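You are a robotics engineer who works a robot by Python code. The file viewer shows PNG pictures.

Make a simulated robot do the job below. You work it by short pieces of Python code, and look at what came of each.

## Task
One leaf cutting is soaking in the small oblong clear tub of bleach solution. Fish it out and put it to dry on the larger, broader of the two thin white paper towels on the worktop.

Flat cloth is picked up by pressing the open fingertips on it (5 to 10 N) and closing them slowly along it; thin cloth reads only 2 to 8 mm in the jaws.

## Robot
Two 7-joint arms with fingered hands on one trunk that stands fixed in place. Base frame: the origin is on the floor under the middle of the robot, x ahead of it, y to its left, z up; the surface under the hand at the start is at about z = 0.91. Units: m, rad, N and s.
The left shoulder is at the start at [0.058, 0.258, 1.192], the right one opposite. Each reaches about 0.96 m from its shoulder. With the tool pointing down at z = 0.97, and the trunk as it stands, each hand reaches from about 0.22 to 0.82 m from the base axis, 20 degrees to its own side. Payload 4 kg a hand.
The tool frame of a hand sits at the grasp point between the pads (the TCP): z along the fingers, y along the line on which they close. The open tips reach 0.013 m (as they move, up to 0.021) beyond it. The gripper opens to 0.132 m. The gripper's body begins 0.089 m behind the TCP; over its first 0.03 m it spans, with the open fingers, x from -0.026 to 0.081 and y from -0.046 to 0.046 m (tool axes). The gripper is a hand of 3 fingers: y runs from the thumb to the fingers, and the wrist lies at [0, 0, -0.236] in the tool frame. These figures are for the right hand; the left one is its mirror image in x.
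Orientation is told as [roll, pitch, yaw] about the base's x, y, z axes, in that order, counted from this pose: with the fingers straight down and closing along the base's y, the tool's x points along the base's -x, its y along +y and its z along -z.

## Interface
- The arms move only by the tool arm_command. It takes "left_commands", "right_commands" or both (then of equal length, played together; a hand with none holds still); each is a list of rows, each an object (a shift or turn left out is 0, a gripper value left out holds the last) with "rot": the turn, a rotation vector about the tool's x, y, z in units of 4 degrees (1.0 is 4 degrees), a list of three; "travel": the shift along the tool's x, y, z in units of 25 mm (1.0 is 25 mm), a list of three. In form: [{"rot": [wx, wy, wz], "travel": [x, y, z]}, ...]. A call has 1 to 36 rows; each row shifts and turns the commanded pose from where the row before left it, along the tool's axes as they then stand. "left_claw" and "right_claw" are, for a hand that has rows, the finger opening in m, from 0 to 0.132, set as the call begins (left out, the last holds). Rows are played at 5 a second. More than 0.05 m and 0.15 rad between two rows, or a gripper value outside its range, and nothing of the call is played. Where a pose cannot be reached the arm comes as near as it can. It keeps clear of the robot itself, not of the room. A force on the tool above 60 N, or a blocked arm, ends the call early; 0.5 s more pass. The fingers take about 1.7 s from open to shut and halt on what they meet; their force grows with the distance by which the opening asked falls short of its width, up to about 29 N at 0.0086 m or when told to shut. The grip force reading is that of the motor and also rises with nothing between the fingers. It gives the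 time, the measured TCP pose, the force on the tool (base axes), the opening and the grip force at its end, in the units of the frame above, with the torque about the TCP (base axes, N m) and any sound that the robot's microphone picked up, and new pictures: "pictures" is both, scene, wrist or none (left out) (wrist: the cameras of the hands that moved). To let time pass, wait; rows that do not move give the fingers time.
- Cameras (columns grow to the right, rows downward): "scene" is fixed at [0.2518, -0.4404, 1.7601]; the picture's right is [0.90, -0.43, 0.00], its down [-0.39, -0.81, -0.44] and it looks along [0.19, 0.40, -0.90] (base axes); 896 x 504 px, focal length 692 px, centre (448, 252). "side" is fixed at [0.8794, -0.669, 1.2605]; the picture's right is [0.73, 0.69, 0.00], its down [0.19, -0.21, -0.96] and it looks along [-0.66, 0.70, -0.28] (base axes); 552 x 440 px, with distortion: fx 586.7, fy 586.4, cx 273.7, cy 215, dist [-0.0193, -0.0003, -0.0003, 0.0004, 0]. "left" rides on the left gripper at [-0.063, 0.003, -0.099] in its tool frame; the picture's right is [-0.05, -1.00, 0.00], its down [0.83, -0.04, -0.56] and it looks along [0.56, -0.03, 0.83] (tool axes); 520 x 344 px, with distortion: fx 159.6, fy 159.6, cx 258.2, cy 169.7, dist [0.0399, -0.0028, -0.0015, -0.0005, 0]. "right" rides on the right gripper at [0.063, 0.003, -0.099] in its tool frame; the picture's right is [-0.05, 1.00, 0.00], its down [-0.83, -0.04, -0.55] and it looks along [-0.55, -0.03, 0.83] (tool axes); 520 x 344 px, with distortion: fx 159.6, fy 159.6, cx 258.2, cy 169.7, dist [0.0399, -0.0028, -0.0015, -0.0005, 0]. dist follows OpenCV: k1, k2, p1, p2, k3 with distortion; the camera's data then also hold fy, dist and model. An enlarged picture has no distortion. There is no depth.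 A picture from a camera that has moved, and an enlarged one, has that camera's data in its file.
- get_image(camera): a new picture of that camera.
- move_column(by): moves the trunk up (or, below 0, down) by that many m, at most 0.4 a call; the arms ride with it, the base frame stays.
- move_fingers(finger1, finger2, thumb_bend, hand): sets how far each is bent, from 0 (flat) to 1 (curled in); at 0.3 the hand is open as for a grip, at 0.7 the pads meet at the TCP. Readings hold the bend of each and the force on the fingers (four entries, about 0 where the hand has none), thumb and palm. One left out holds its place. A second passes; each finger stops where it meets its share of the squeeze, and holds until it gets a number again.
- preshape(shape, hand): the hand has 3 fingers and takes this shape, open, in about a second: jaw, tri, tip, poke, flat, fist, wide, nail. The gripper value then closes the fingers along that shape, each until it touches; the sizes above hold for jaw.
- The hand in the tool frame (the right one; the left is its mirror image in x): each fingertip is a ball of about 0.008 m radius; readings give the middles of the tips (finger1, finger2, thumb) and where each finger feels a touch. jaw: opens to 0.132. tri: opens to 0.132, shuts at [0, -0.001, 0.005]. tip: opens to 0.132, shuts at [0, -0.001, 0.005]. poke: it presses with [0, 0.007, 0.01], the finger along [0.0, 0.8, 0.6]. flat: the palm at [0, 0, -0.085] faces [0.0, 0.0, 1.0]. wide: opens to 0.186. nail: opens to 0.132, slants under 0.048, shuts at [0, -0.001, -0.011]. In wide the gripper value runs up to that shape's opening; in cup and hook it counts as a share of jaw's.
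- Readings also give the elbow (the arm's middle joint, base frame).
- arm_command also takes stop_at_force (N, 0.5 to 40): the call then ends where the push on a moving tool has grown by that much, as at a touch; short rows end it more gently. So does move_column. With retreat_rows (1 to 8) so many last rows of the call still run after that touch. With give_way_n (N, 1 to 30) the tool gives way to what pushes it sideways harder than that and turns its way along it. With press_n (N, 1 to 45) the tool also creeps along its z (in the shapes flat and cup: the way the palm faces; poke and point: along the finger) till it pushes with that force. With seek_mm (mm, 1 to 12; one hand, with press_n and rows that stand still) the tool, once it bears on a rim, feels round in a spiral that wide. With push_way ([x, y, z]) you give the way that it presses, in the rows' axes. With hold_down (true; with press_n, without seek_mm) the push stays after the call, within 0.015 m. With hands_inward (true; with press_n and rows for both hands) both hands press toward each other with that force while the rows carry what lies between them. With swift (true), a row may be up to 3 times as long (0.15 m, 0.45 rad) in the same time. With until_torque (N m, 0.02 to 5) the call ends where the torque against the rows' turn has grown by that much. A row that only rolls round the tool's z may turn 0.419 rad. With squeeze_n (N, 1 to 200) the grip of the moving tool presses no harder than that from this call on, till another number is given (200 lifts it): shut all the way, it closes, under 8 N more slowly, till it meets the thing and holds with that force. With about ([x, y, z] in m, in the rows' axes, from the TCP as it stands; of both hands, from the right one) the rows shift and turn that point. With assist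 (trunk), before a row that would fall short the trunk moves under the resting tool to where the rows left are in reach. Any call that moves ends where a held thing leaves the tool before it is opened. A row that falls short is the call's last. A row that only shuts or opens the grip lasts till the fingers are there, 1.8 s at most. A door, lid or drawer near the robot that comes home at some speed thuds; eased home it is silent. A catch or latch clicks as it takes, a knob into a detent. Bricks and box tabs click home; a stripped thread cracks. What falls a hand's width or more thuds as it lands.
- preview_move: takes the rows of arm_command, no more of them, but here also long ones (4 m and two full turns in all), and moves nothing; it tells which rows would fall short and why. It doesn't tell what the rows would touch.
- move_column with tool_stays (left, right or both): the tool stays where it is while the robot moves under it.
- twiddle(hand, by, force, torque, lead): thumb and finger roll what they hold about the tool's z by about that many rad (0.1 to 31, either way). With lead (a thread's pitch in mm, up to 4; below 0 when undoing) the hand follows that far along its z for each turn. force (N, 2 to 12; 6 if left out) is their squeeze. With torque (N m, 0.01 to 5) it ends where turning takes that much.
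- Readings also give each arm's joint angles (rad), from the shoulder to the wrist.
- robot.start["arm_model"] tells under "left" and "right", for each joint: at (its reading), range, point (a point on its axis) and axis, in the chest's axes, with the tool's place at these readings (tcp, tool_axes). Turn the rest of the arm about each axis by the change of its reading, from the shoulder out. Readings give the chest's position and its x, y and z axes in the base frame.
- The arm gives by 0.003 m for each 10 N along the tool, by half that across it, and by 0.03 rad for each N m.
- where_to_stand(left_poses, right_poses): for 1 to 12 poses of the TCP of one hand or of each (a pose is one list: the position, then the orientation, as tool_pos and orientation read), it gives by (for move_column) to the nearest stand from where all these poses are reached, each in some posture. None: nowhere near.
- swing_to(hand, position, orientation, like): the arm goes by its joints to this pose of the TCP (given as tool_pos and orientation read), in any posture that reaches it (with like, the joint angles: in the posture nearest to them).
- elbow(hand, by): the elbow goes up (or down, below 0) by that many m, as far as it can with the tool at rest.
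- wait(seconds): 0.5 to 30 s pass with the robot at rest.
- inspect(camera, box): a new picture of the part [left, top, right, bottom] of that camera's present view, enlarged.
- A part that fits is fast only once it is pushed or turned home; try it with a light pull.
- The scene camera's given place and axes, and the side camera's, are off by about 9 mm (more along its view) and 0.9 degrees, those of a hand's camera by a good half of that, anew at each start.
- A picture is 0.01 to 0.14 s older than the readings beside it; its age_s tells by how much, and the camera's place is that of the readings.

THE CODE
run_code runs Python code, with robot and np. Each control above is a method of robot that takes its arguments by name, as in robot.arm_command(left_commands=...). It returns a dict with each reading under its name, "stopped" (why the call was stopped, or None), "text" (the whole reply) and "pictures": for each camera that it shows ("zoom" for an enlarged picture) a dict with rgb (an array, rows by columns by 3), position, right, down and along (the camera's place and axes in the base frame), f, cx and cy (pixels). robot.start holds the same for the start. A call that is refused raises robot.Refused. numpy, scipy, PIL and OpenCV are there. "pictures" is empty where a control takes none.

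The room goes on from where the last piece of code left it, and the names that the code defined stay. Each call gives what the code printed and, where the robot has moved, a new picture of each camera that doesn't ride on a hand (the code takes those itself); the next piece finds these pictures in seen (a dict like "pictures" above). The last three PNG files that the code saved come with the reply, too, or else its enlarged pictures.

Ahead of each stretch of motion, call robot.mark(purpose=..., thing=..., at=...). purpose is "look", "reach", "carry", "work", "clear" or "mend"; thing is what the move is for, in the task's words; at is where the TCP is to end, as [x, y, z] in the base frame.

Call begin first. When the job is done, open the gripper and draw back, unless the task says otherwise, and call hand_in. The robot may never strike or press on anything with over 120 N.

Request:
begin()

```text
The code runs in /workdir/runs/start0.
t: 0.0
left_tool_pos: [0.4891, 0.0134, 1.116]
left_orientation: [0.002, 0.0, -0.001]
left_force: [0.5, 0.4, 0.3]
left_wrist_torque: [0.01, 0.0, -0.02]
left_finger_gap: 0.1318
left_finger_force: 0.2
left_shape: jaw
left_bend: [0.3, 0.3, 0.3]
left_finger forces: [0.1, 0.0, 0.0, 0.0, 0.1, 0.1]
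left_fingertips: [[-0.0121, 0.0751, 0.0057], [0.0123, 0.074, 0.0052], [0.0006, -0.0744, 0.0037]]
left_joint angles: [1.724, 0.344, -1.168, 1.529, -1.581, 1.976, -0.386]
left_elbow: [0.3851, 0.3473, 1.2067]
right_tool_pos: [0.4878, -0.4109, 1.2142]
right_orientation: [-0.001, -0.001, 0.001]
right_force: [0.0, -0.1, -0.5]
right_wrist_torque: [-0.02, -0.02, -0.03]
right_finger_gap: 0.132
right_finger_force: 0.1
right_shape: jaw
right_bend: [0.3, 0.3, 0.3]
right_finger forces: [0.1, 0.0, 0.0, 0.0, 0.0, 0.0]
right_fingertips: [[0.0112, 0.0734, 0.0057], [-0.0122, 0.0738, 0.0054], [0.0005, -0.0751, 0.004]]
right_joint angles: [-0.016, 2.278, 0.276, 1.557, -0.874, 1.627, 1.738]
right_elbow: [0.1234, -0.5105, 1.4103]
trunk travel left (down, up): [-0.225, 0.237]
chest position: [0.0232, -0.0028, 1.1967]
chest axes: [[0.989, 0.0, -0.1477], [0.0002, 1.0, 0.0014], [0.1477, -0.0014, 0.989]]
at 0 s; pictures: scene, side
```

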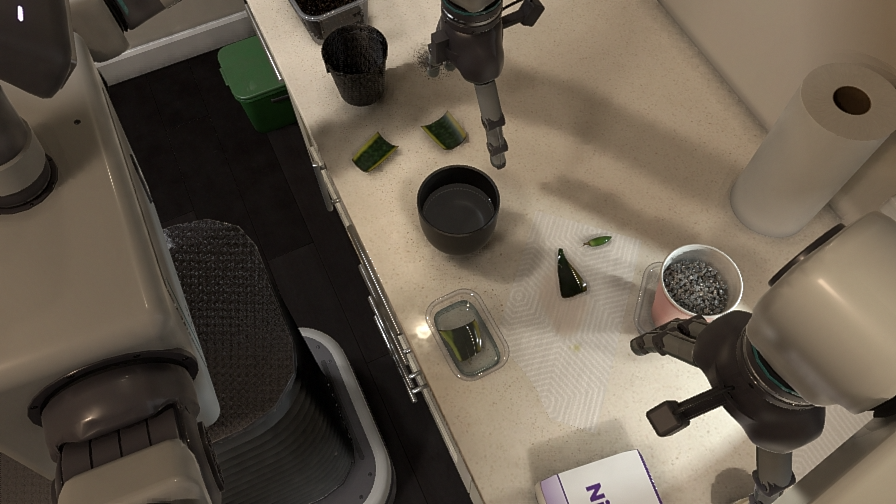

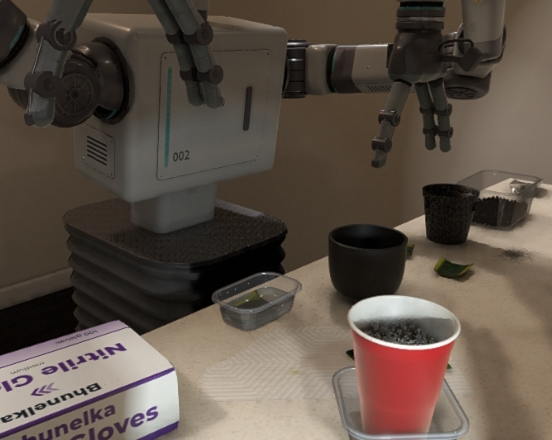

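```python
from PIL import Image
import cv2
def save(p,name,s=1):
    im=Image.fromarray(p['rgb'].astype(np.uint8))
    if s!=1: im=im.resize((int(im.width*s),int(im.height*s)),Image.LANCZOS)
    im.save(name)
print(robot.start.keys())
print({k:(v if k!='rgb' else v.shape) for k,v in robot.start['pictures']['scene'].items()})
z1=robot.inspect(camera='scene',box=[400,265,550,400])['pictures']['zoom']; save(z1,'z1.png')
print({k:(v if k!='rgb' else v.shape) for k,v in z1.items()})
r=robot.get_image(camera='right')['pictures']['right']; save(r,'r.png',2)
l=robot.get_image(camera='left')['pictures']['left']; save(l,'l.png',2)
print({k:(v if k!='rgb' else v.shape) for k,v in r.items()})
```

```text
dict_keys(['stopped', 'text', 't', 'left_tool_pos', 'left_orientation', 'left_force', 'left_wrist_torque', 'left_finger_gap', 'left_finger_force', 'left_shape', 'left_bend', 'left_finger forces', 'left_fingertips', 'left_joint angles', 'left_elbow', 'right_tool_pos', 'right_orientation', 'right_force', 'right_wrist_torque', 'right_finger_gap', 'right_finger_force', 'right_shape', 'right_bend', 'right_finger forces', 'right_fingertips', 'right_joint angles', 'right_elbow', 'trunk travel left (down, up)', 'chest position', 'chest axes', 'pictures', 'arm_model'])
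{'position': array([ 0.2518, -0.4404,  1.7601]), 'right': array([ 0.9021, -0.4314,  0.    ]), 'down': array([-0.3867, -0.8086, -0.4435]), 'along': array([ 0.1913,  0.4001, -0.8963]), 'f': 692.4, 'cx': 448.0, 'cy': 252.0, 'age_s': 0.03, 'rgb': (504, 896, 3)}
{'position': array([ 0.2518, -0.4404,  1.7601]), 'right': array([ 0.9021, -0.4314,  0.    ]), 'down': array([-0.3867, -0.8086, -0.4435]), 'along': array([ 0.1913,  0.4001, -0.8963]), 'f': 2584.8, 'cx': 347.2, 'cy': -48.5, 'age_s': 0.03, 'rgb': (504, 896, 3)}
{'position': array([ 0.4258, -0.4075,  1.3125]), 'right': array([0.0548, 0.9985, 0.0012]), 'down': array([ 0.8305, -0.0462,  0.5552]), 'along': array([ 0.5543, -0.0294, -0.8318]), 'f': 159.6, 'cx': 258.2, 'cy': 169.7, 'fy': 159.6, 'dist': array([ 0.0399, -0.0028, -0.0015, -0.0005,  0.    ]), 'model': 'radial', 'age_s': 0.025, 'rgb': (344, 520, 3)}
at 0 s; pictures: z1.png, r.png, l.png
```

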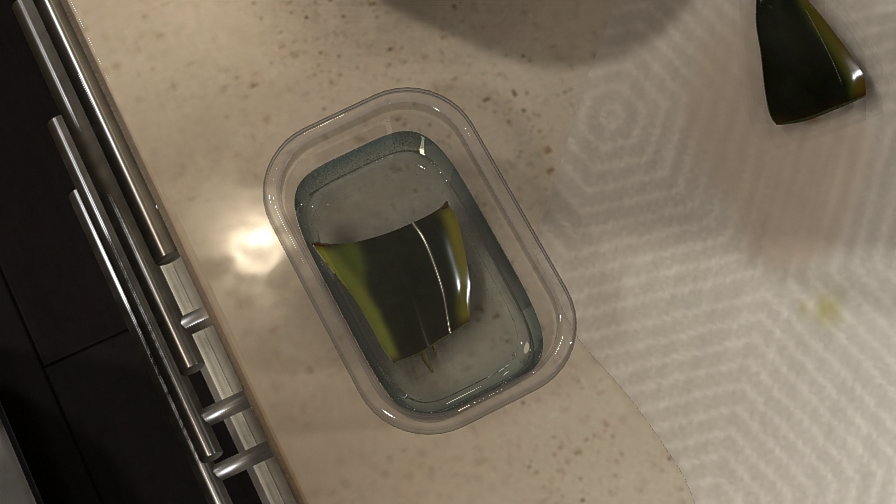

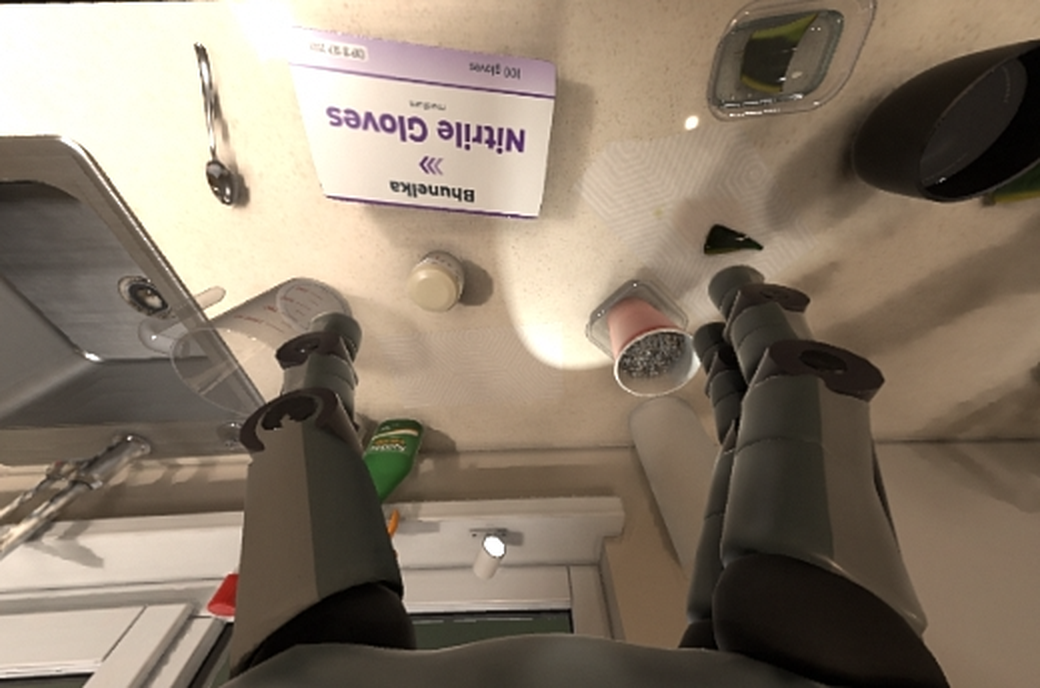

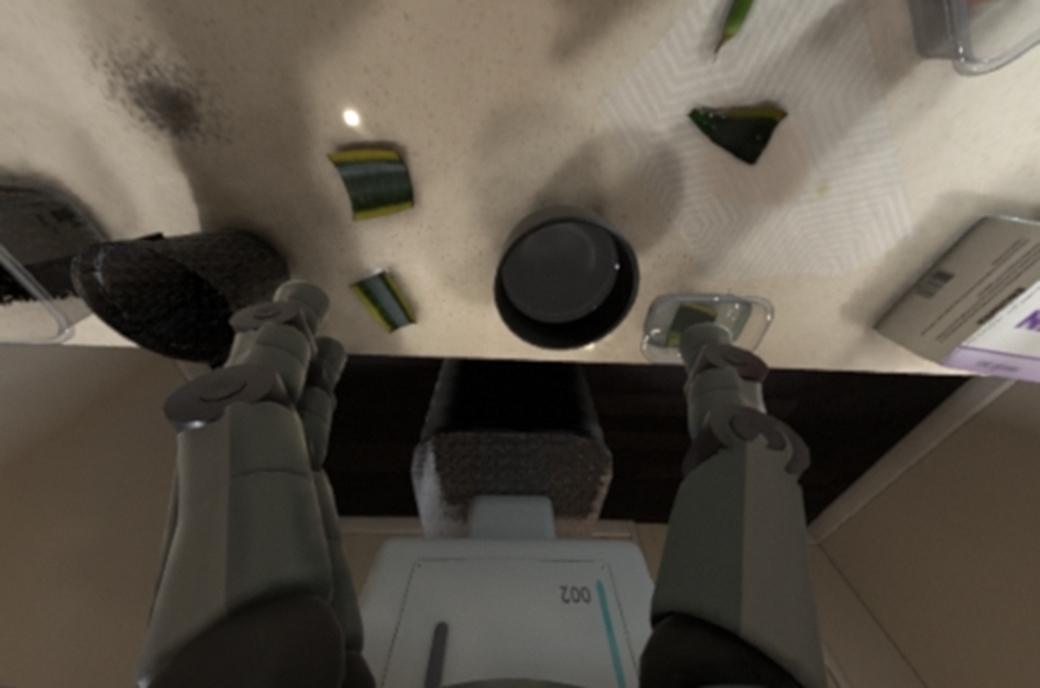

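```python
def proj(p,P):
    P=np.asarray(P,float); d=P-p['position']
    x=d@p['right']; y=d@p['down']; z=d@p['along']
    x=x/z;y=y/z
    if p.get('dist') is not None:
        k1,k2,p1,p2,k3=p['dist']; r2=x*x+y*y; rad=1+k1*r2+k2*r2**2+k3*r2**3
        x,y=x*rad+2*p1*x*y+p2*(r2+2*x*x), y*rad+p1*(r2+2*y*y)+2*p2*x*y
    return np.stack([p['f']*x+p['cx'],p.get('fy',p['f'])*y+p['cy']],-1)
def ray(p,u,v):
    if p.get('dist') is not None:
        K=np.array([[p['f'],0,p['cx']],[0,p.get('fy',p['f']),p['cy']],[0,0,1]])
        x,y=cv2.undistortPoints(np.array([[[u,v]]],float),K,np.array(p['dist'],float))[0,0]
    else:
        x=(u-p['cx'])/p['f'];y=(v-p['cy'])/p['f']
    d=p['along']+x*p['right']+y*p['down']; return d/np.linalg.norm(d)
def onz(p,u,v,z):
    d=ray(p,u,v); t=(z-p['position'][2])/d[2]; return p['position']+t*d
def tri(obs):
    A=np.zeros((3,3));b=np.zeros(3)
    for p,u,v in obs:
        d=ray(p,u,v);M=np.eye(3)-np.outer(d,d);A+=M;b+=M@p['position']
    X=np.linalg.solve(A,b)
    return X,[np.round(proj(p,X)-[u,v],1) for p,u,v in obs]
def ortho(p,x0,x1,y0,y1,z,res=0.001,grid=0.05,gain=None):
    # picture: up = +x, left = +y
    xs=np.arange(x1,x0,-res); ys=np.arange(y1,y0,-res)
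    X,Y=np.meshgrid(xs,ys,indexing='ij')
    uv=proj(p,np.stack([X,Y,np.full_like(X,z)],-1)).astype(np.float32)
    im=cv2.remap(p['rgb'].astype(np.uint8),uv[...,0],uv[...,1],cv2.INTER_CUBIC)
    im=np.ascontiguousarray(im)
    if grid:
        for x in np.arange(np.ceil(x0/grid)*grid,x1,grid):
            r=int(round((x1-x)/res)); cv2.line(im,(0,r),(10,r),(255,0,0),1); cv2.putText(im,'%.2f'%x,(12,r+4),0,0.4,(255,0,0),1)
            for y in np.arange(np.ceil(y0/grid)*grid,y1,grid):
                c=int(round((y1-y)/res)); cv2.circle(im,(c,r),1,(255,0,0),-1)
        for y in np.arange(np.ceil(y0/grid)*grid,y1,grid):
            c=int(round((y1-y)/res)); cv2.putText(im,'%.2f'%y,(c-16,12),0,0.35,(0,0,255),1)
    return im
S0=robot.start['pictures']['scene']; D0=robot.start['pictures']['side']
Image.fromarray(ortho(S0,0.25,0.95,-0.7,0.3,0.91)).save('o1.png')
Image.fromarray(ortho(r,0.25,0.95,-0.7,0.3,0.91)).save('o2.png')
zr=robot.inspect(camera='right',box=[150,110,330,235])['pictures']['zoom']; save(zr,'z2.png',2)
```

```text
at 0 s; pictures: o1.png, o2.png, z2.png
```

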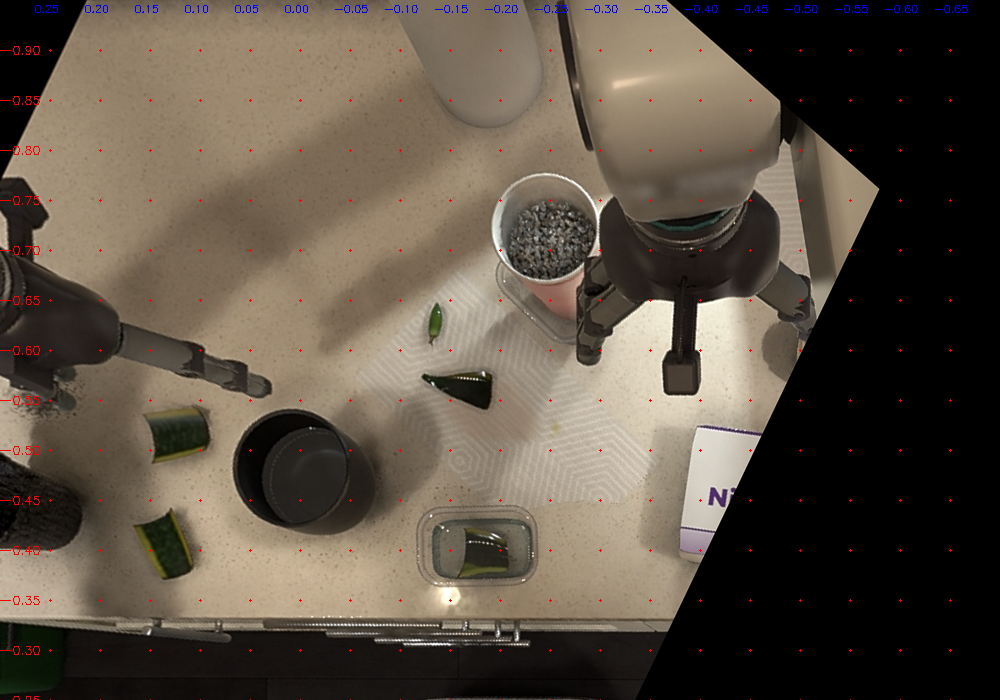

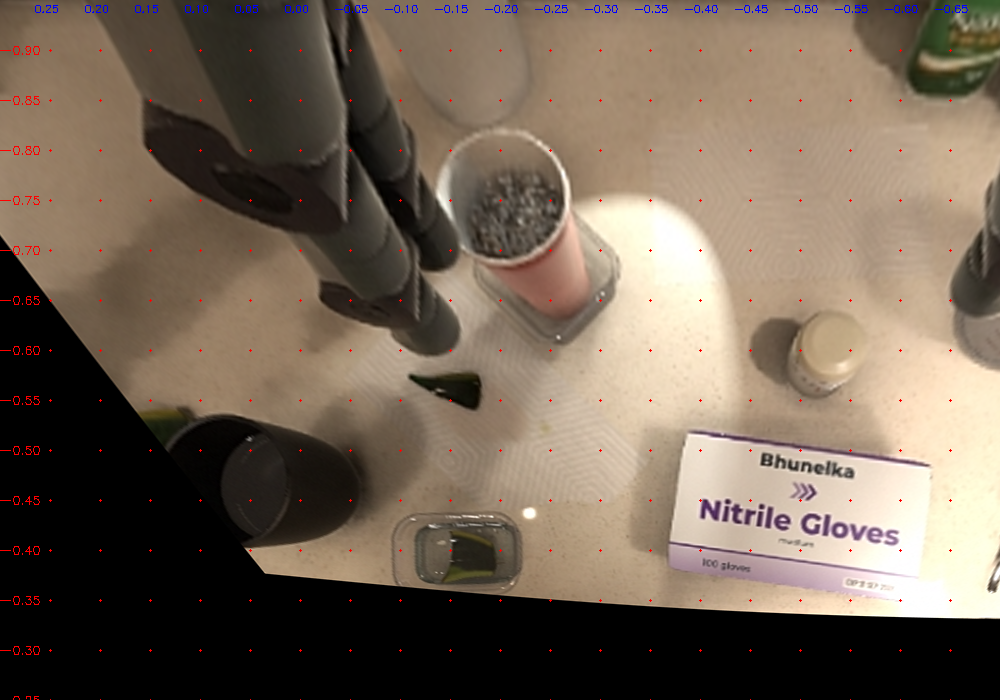

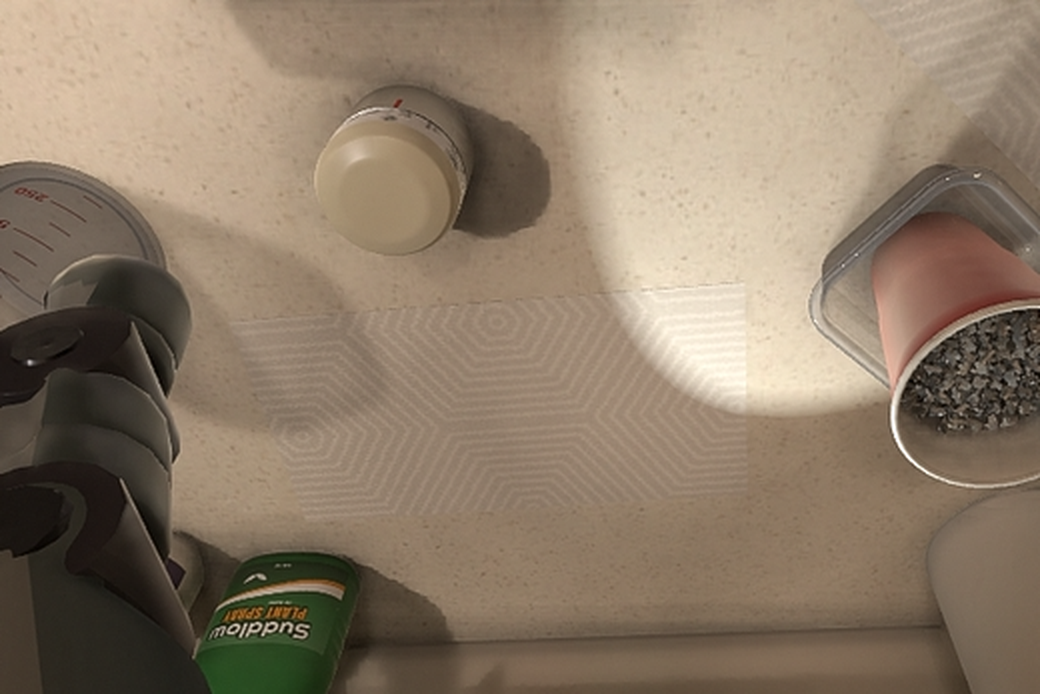

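```python
c=[onz(zr,u/2,v/2,0.91) for u,v in [(231,322),(745,283),(748,492),(305,521)]]
print(np.round(c,3)); print([round(np.linalg.norm(c[i]-c[(i+1)%4]),3) for i in range(4)])
zt=robot.inspect(camera='scene',box=[470,190,690,450])['pictures']['zoom']
def enh(im):
    g=cv2.cvtColor(im,cv2.COLOR_RGB2LAB).astype(np.float32)
    b=g[...,2]; b=cv2.GaussianBlur(b,(0,0),1.5)
    return im
o=ortho(zt,0.40,0.72,-0.40,0.0,0.91,res=0.0004)
Image.fromarray(o).save('o1.png')
zl=robot.inspect(camera='left',box=[285,0,485,160])['pictures']['zoom']
Image.fromarray(ortho(zl,0.40,0.72,-0.40,0.0,0.91,res=0.0004)).save('o2.png')
zs=robot.inspect(camera='side',box=[200,255,315,345])['pictures']['zoom']; save(zs,'z2.png',2)
```

```text
[[ 0.677 -0.63   0.91 ]
 [ 0.668 -0.353  0.91 ]
 [ 0.818 -0.348  0.91 ]
 [ 0.828 -0.627  0.91 ]]
[np.float64(0.276), np.float64(0.151), np.float64(0.28), np.float64(0.151)]
at 0 s; pictures: o1.png, o2.png, z2.png
```

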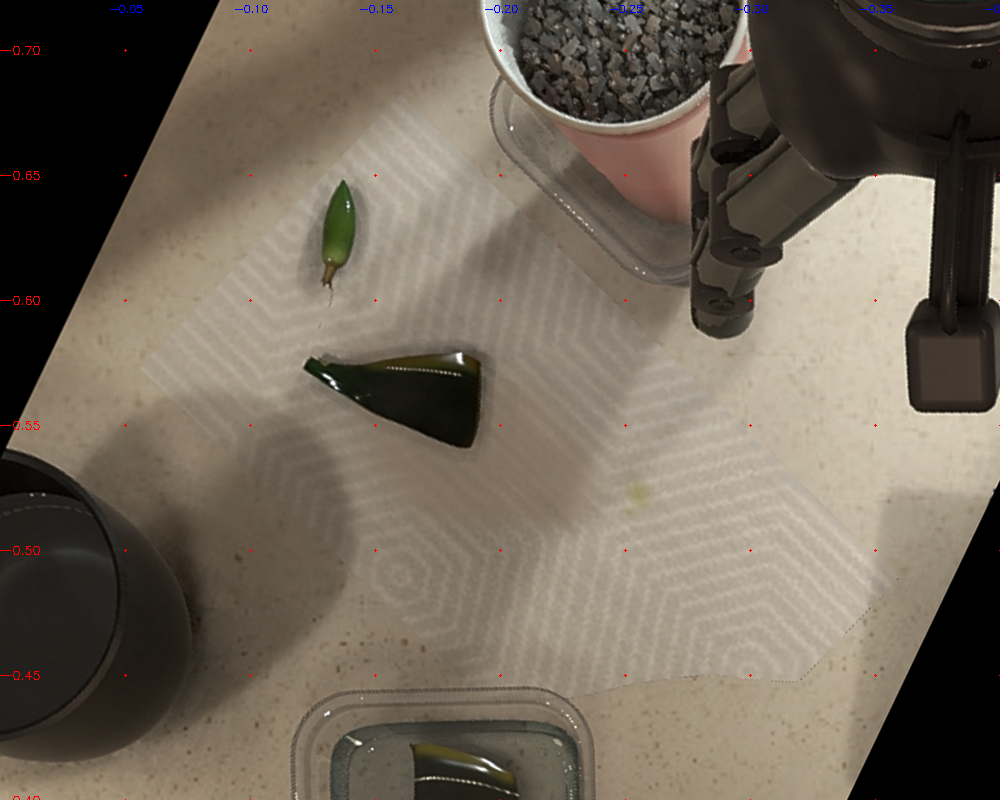

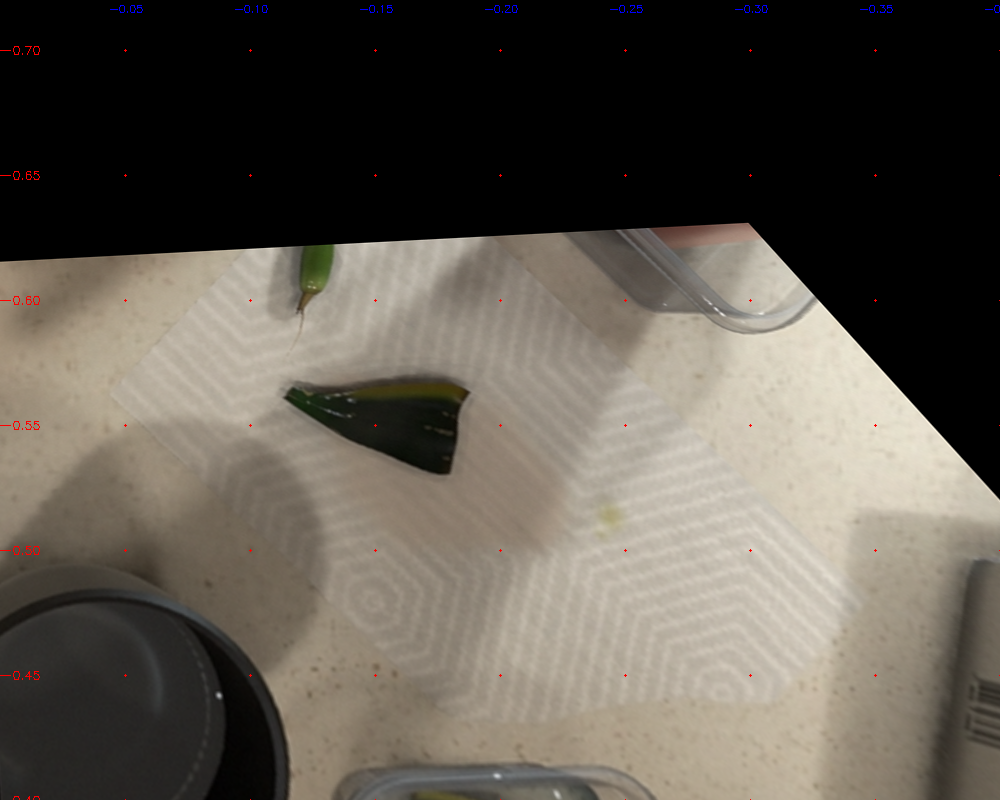

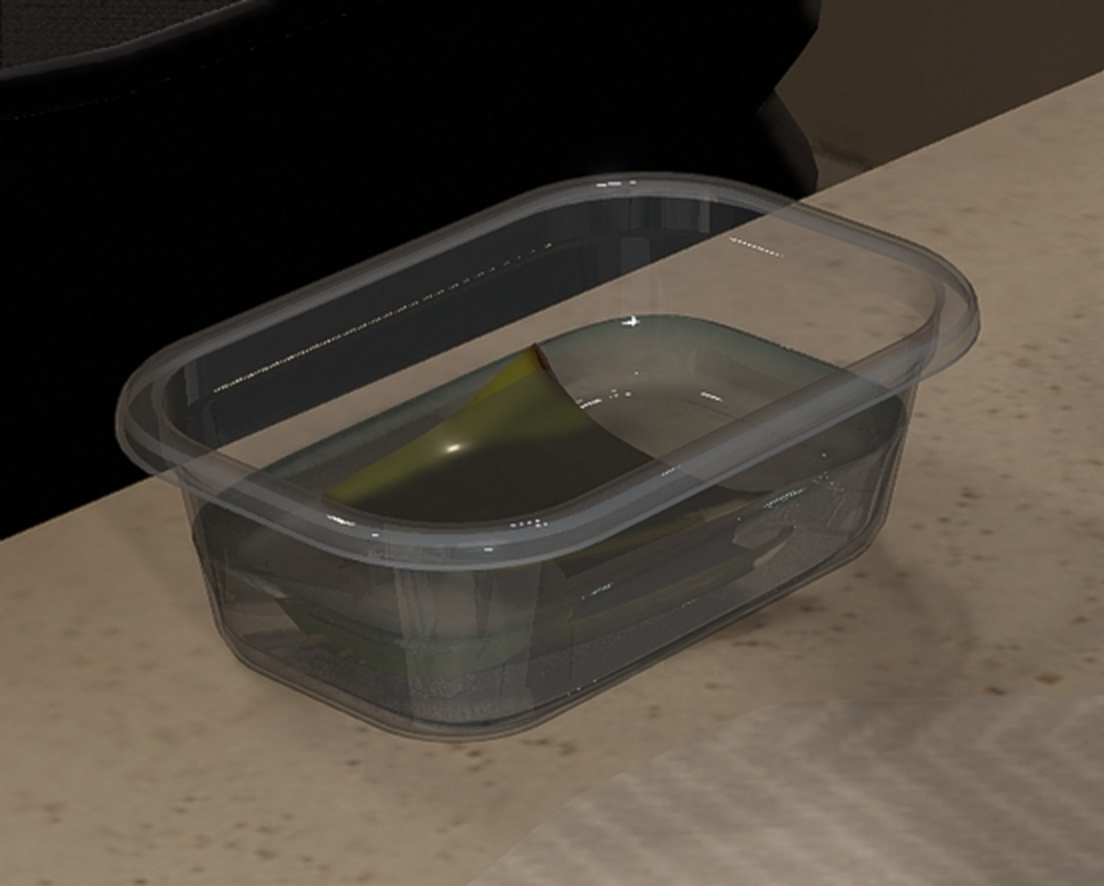

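```python
a=robot.inspect(camera='side',box=[400,150,552,300])['pictures']['zoom']; save(a,'a.png',2)
b=robot.inspect(camera='left',box=[0,0,260,190])['pictures']['zoom']; save(b,'b.png',2)
c_=robot.inspect(camera='scene',box=[230,0,896,250])['pictures']['zoom']; save(c_,'c.png',1.5)
```

```text
at 0 s; pictures: a.png, b.png, c.png
```

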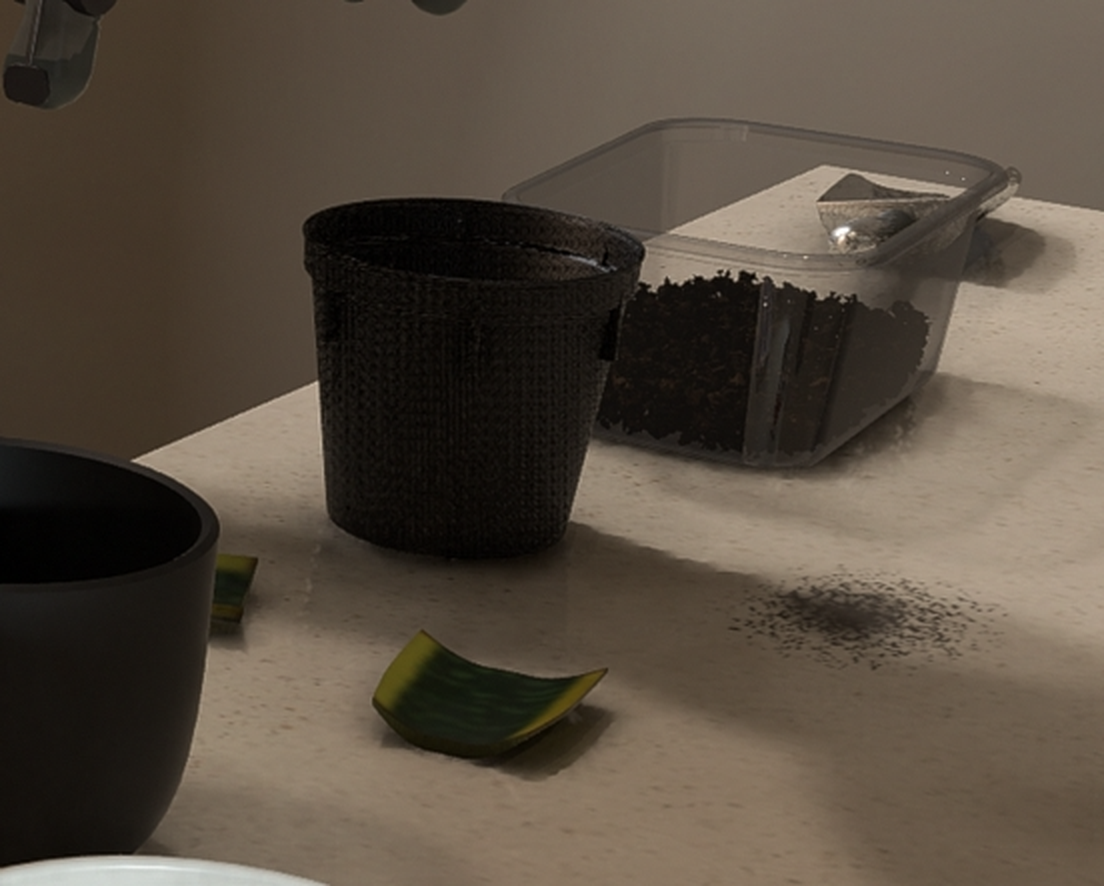

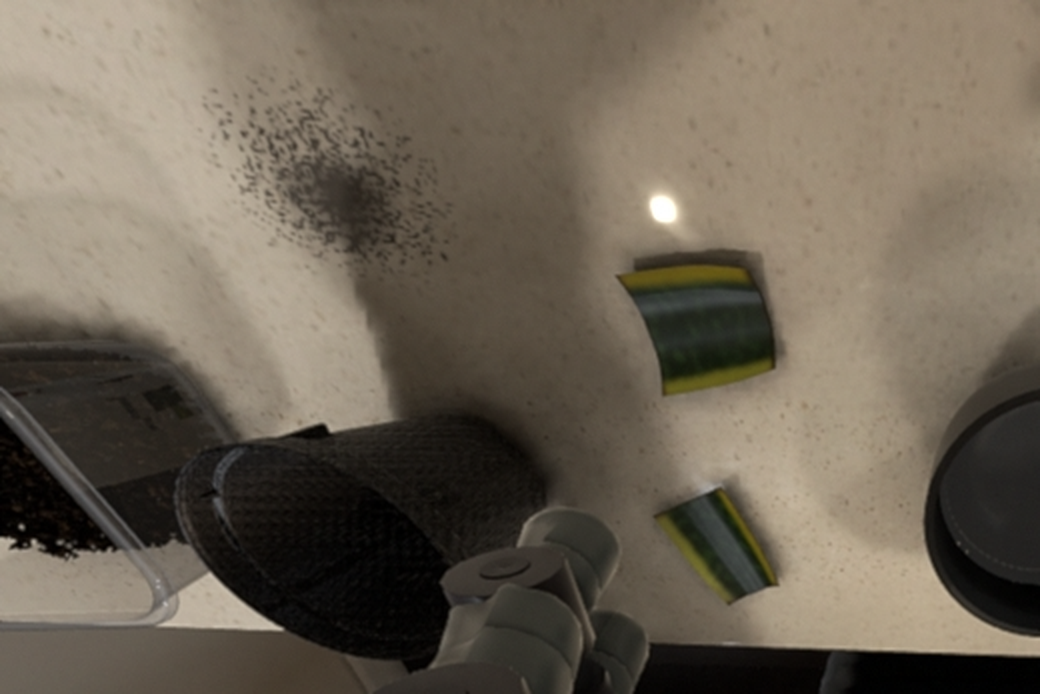

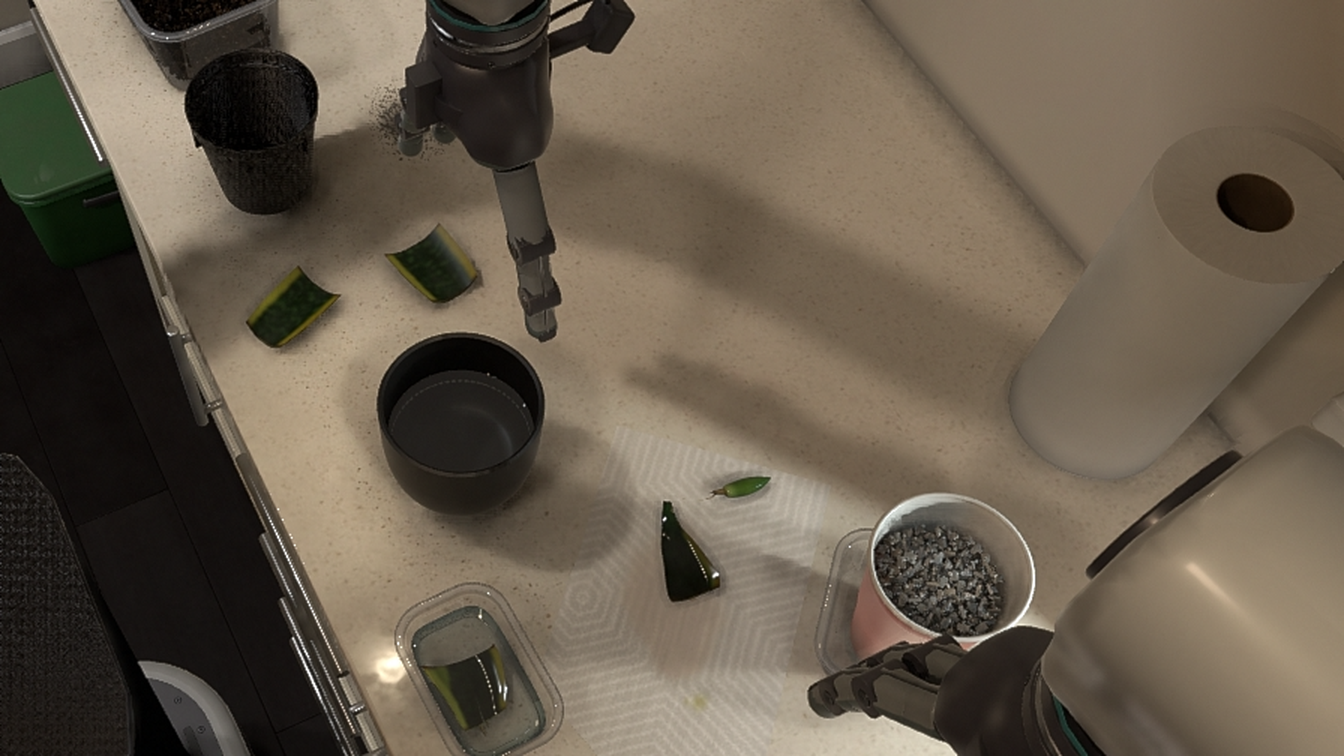

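```python
a=robot.inspect(camera='side',box=[180,310,380,430])['pictures']['zoom']; save(a,'a.png',2)
b=robot.inspect(camera='scene',box=[490,350,640,440])['pictures']['zoom']; save(b,'b.png',1.5)
c_=robot.inspect(camera='right',box=[275,40,435,170])['pictures']['zoom']; save(c_,'c.png',2)
```

```text
at 0 s; pictures: a.png, b.png, c.png
```

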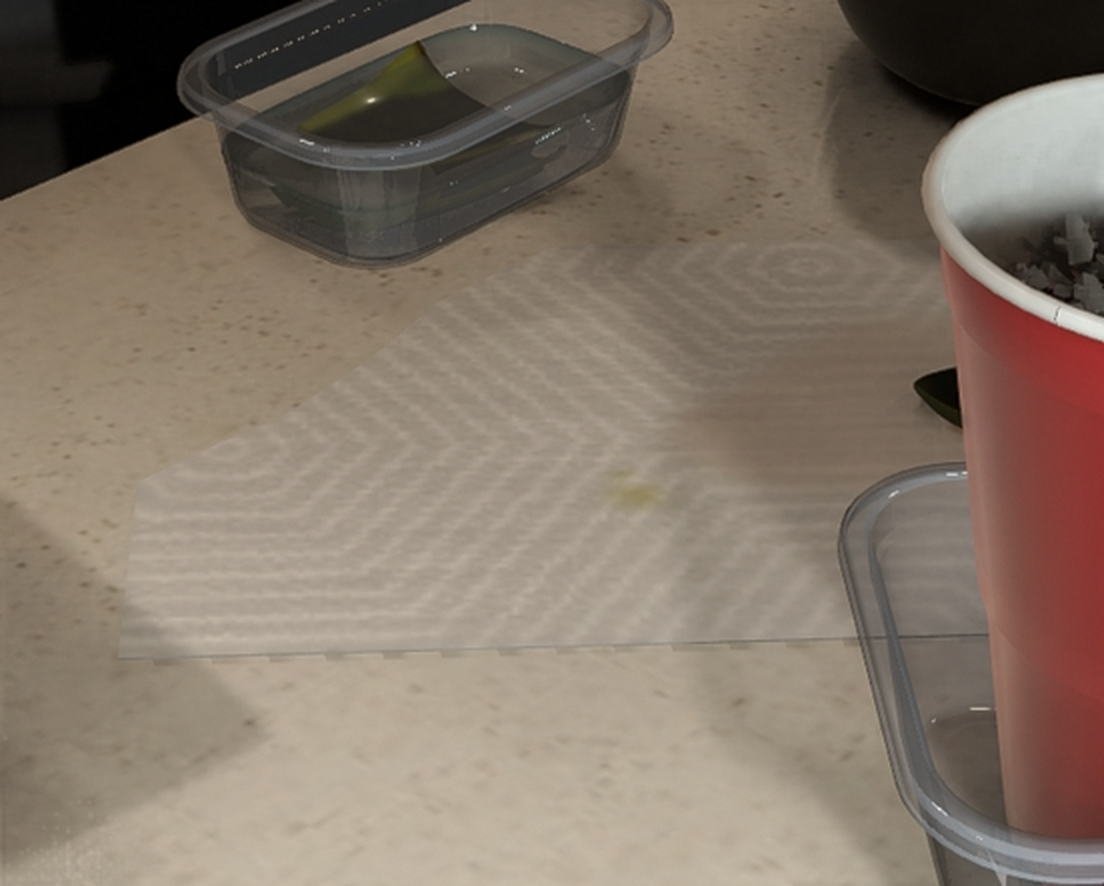

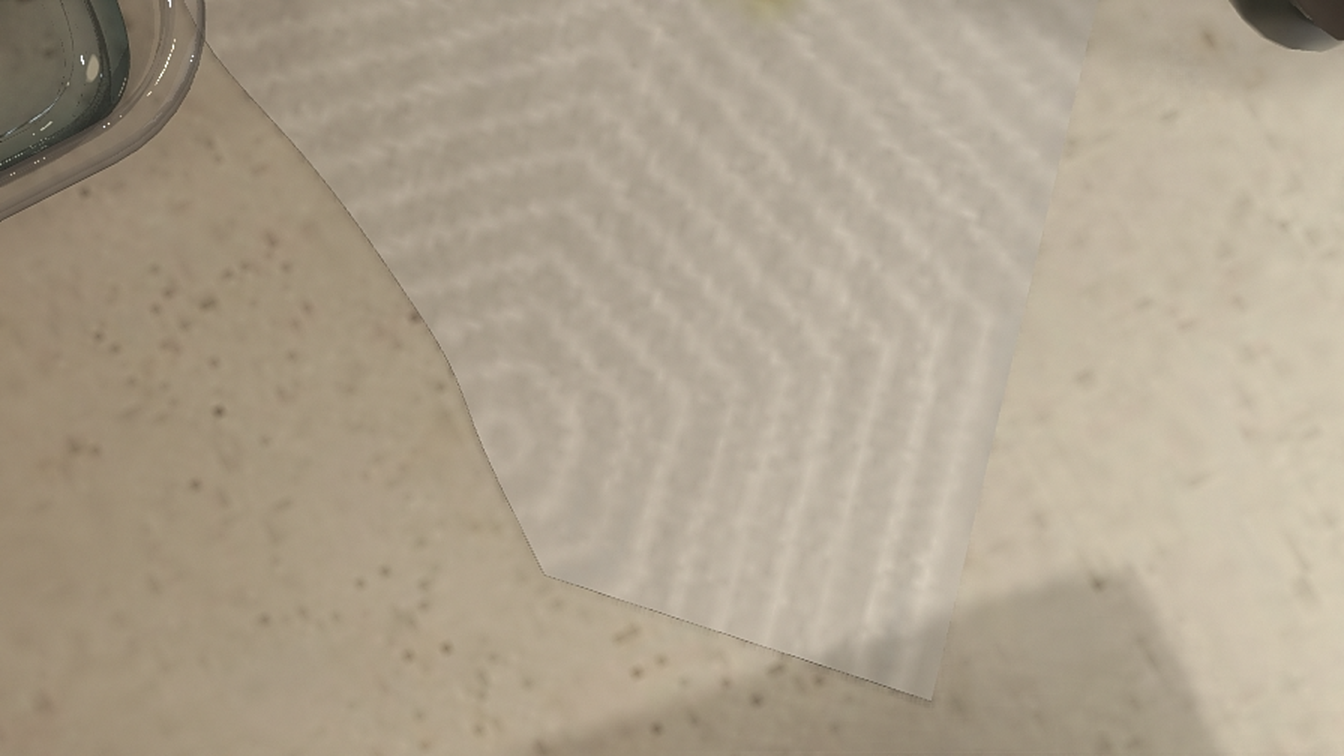

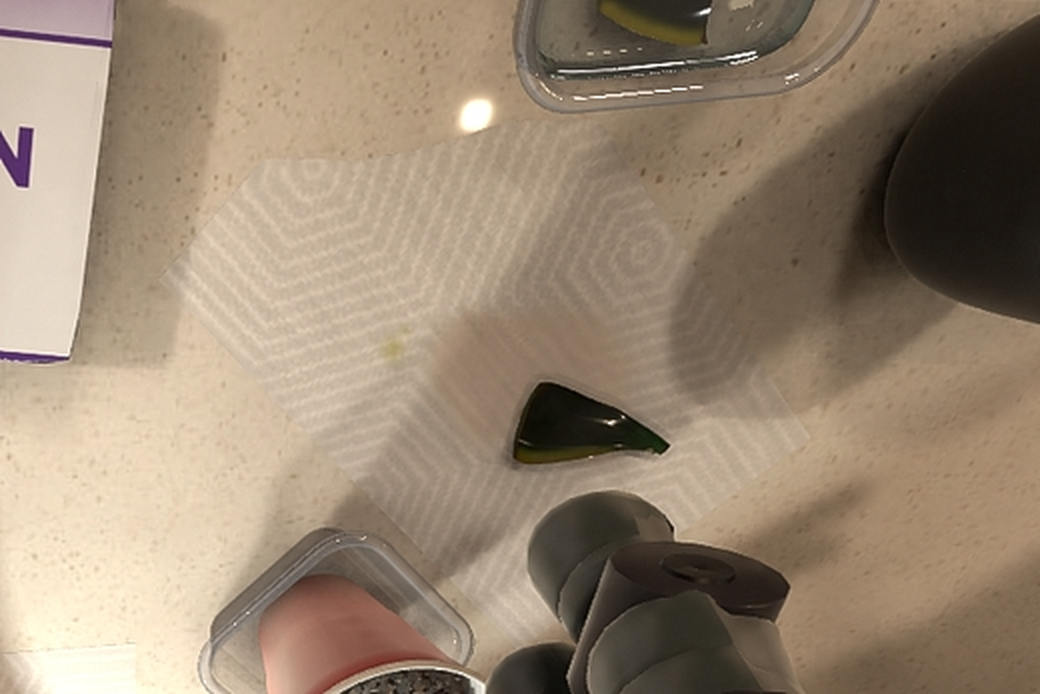

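```python
zf1=robot.inspect(camera='right',box=[180,150,240,215])['pictures']['zoom']
zf2=robot.inspect(camera='right',box=[230,150,290,215])['pictures']['zoom']
zf=robot.inspect(camera='right',box=[180,150,290,215])['pictures']['zoom']
def stretch(im,lo=2,hi=98):
    g=im.astype(np.float32); out=np.zeros_like(g)
    for k in range(3):
        a,b=np.percentile(g[...,k],[lo,hi]); out[...,k]=(g[...,k]-a)/(b-a)*255
    return np.clip(out,0,255).astype(np.uint8)
save(zf,'a.png',2.5)
o=ortho(zf,0.62,0.88,-0.68,-0.30,0.91,res=0.0004)
Image.fromarray(o).save('b.png')
zg=robot.inspect(camera='scene',box=[780,380,896,480])['pictures']['zoom']; save(zg,'c.png',1.5)
print(zf['f'],zf['cx'],zf['cy'],zf['along'],zf['rgb'].shape)
```

```text
760.1 368.7 112.5 [ 0.5543 -0.0294 -0.8318] (347, 520, 3)
at 0 s; pictures: a.png, b.png, c.png
```

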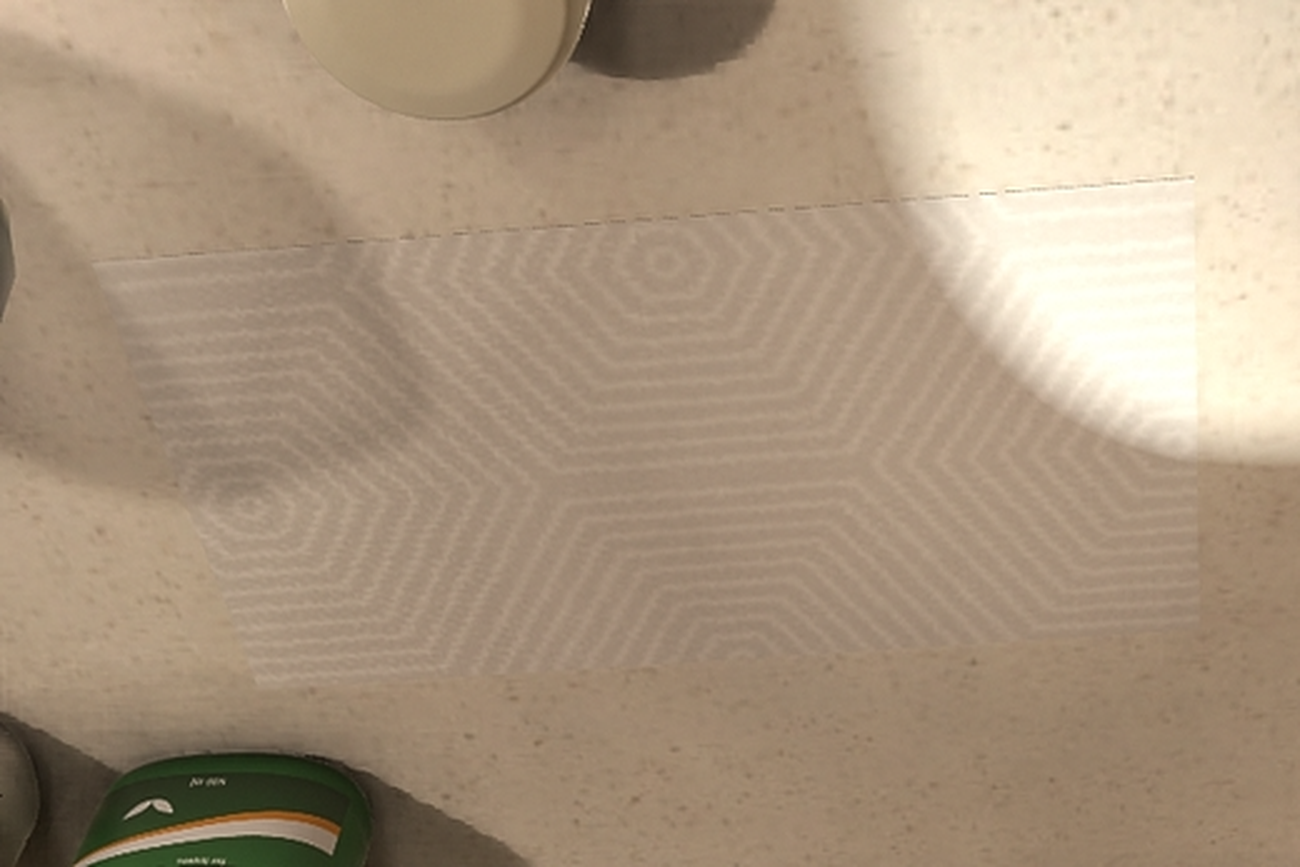

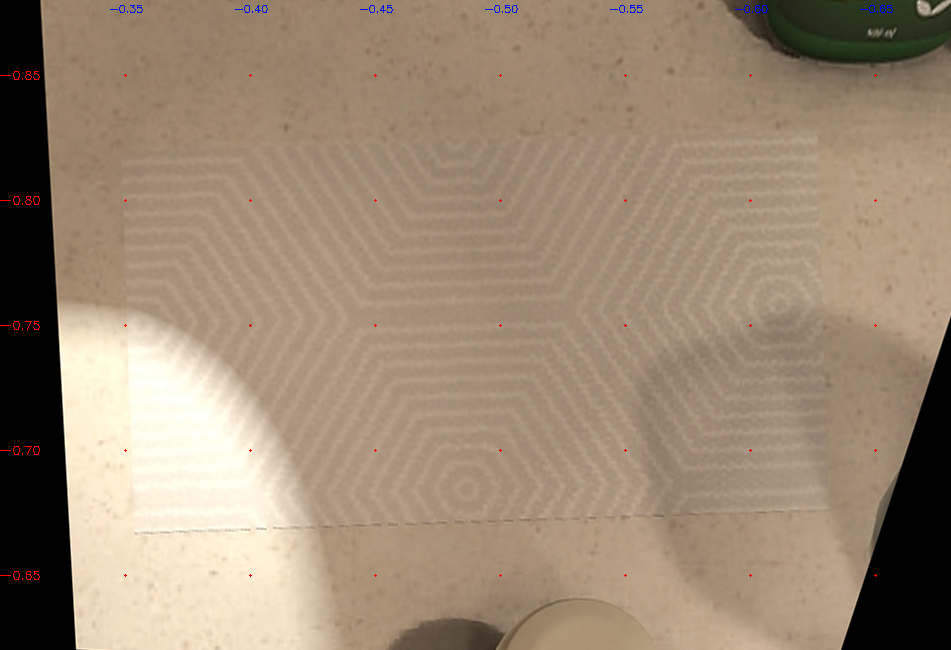

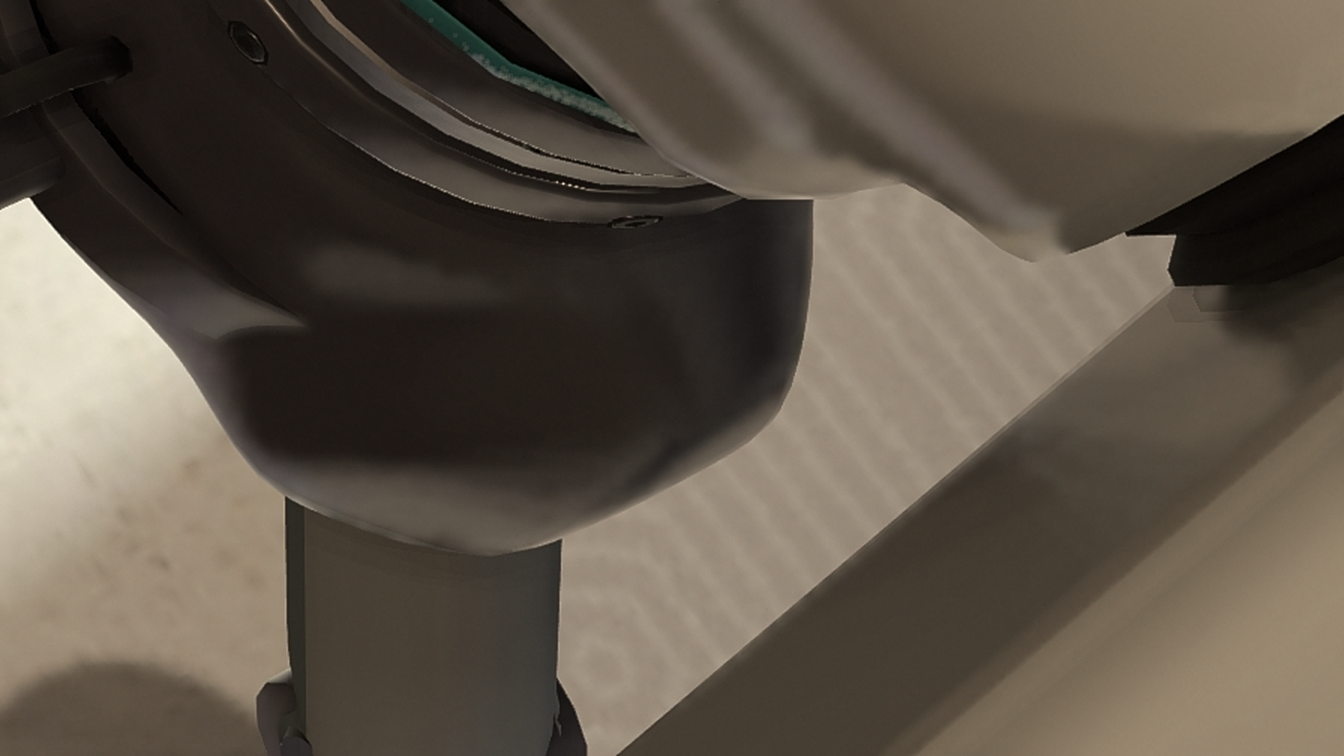

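```python
a=robot.inspect(camera='right',box=[420,90,520,240])['pictures']['zoom']; save(a,'a.png',2.5)
b=robot.inspect(camera='right',box=[0,0,200,260])['pictures']['zoom']; save(b,'b.png',2.5)
Image.fromarray(ortho(r,0.25,1.05,-1.5,1.0,0.91,res=0.002,grid=0.1)).save('c.png')
```

```text
at 0 s; pictures: a.png, b.png, c.png
```

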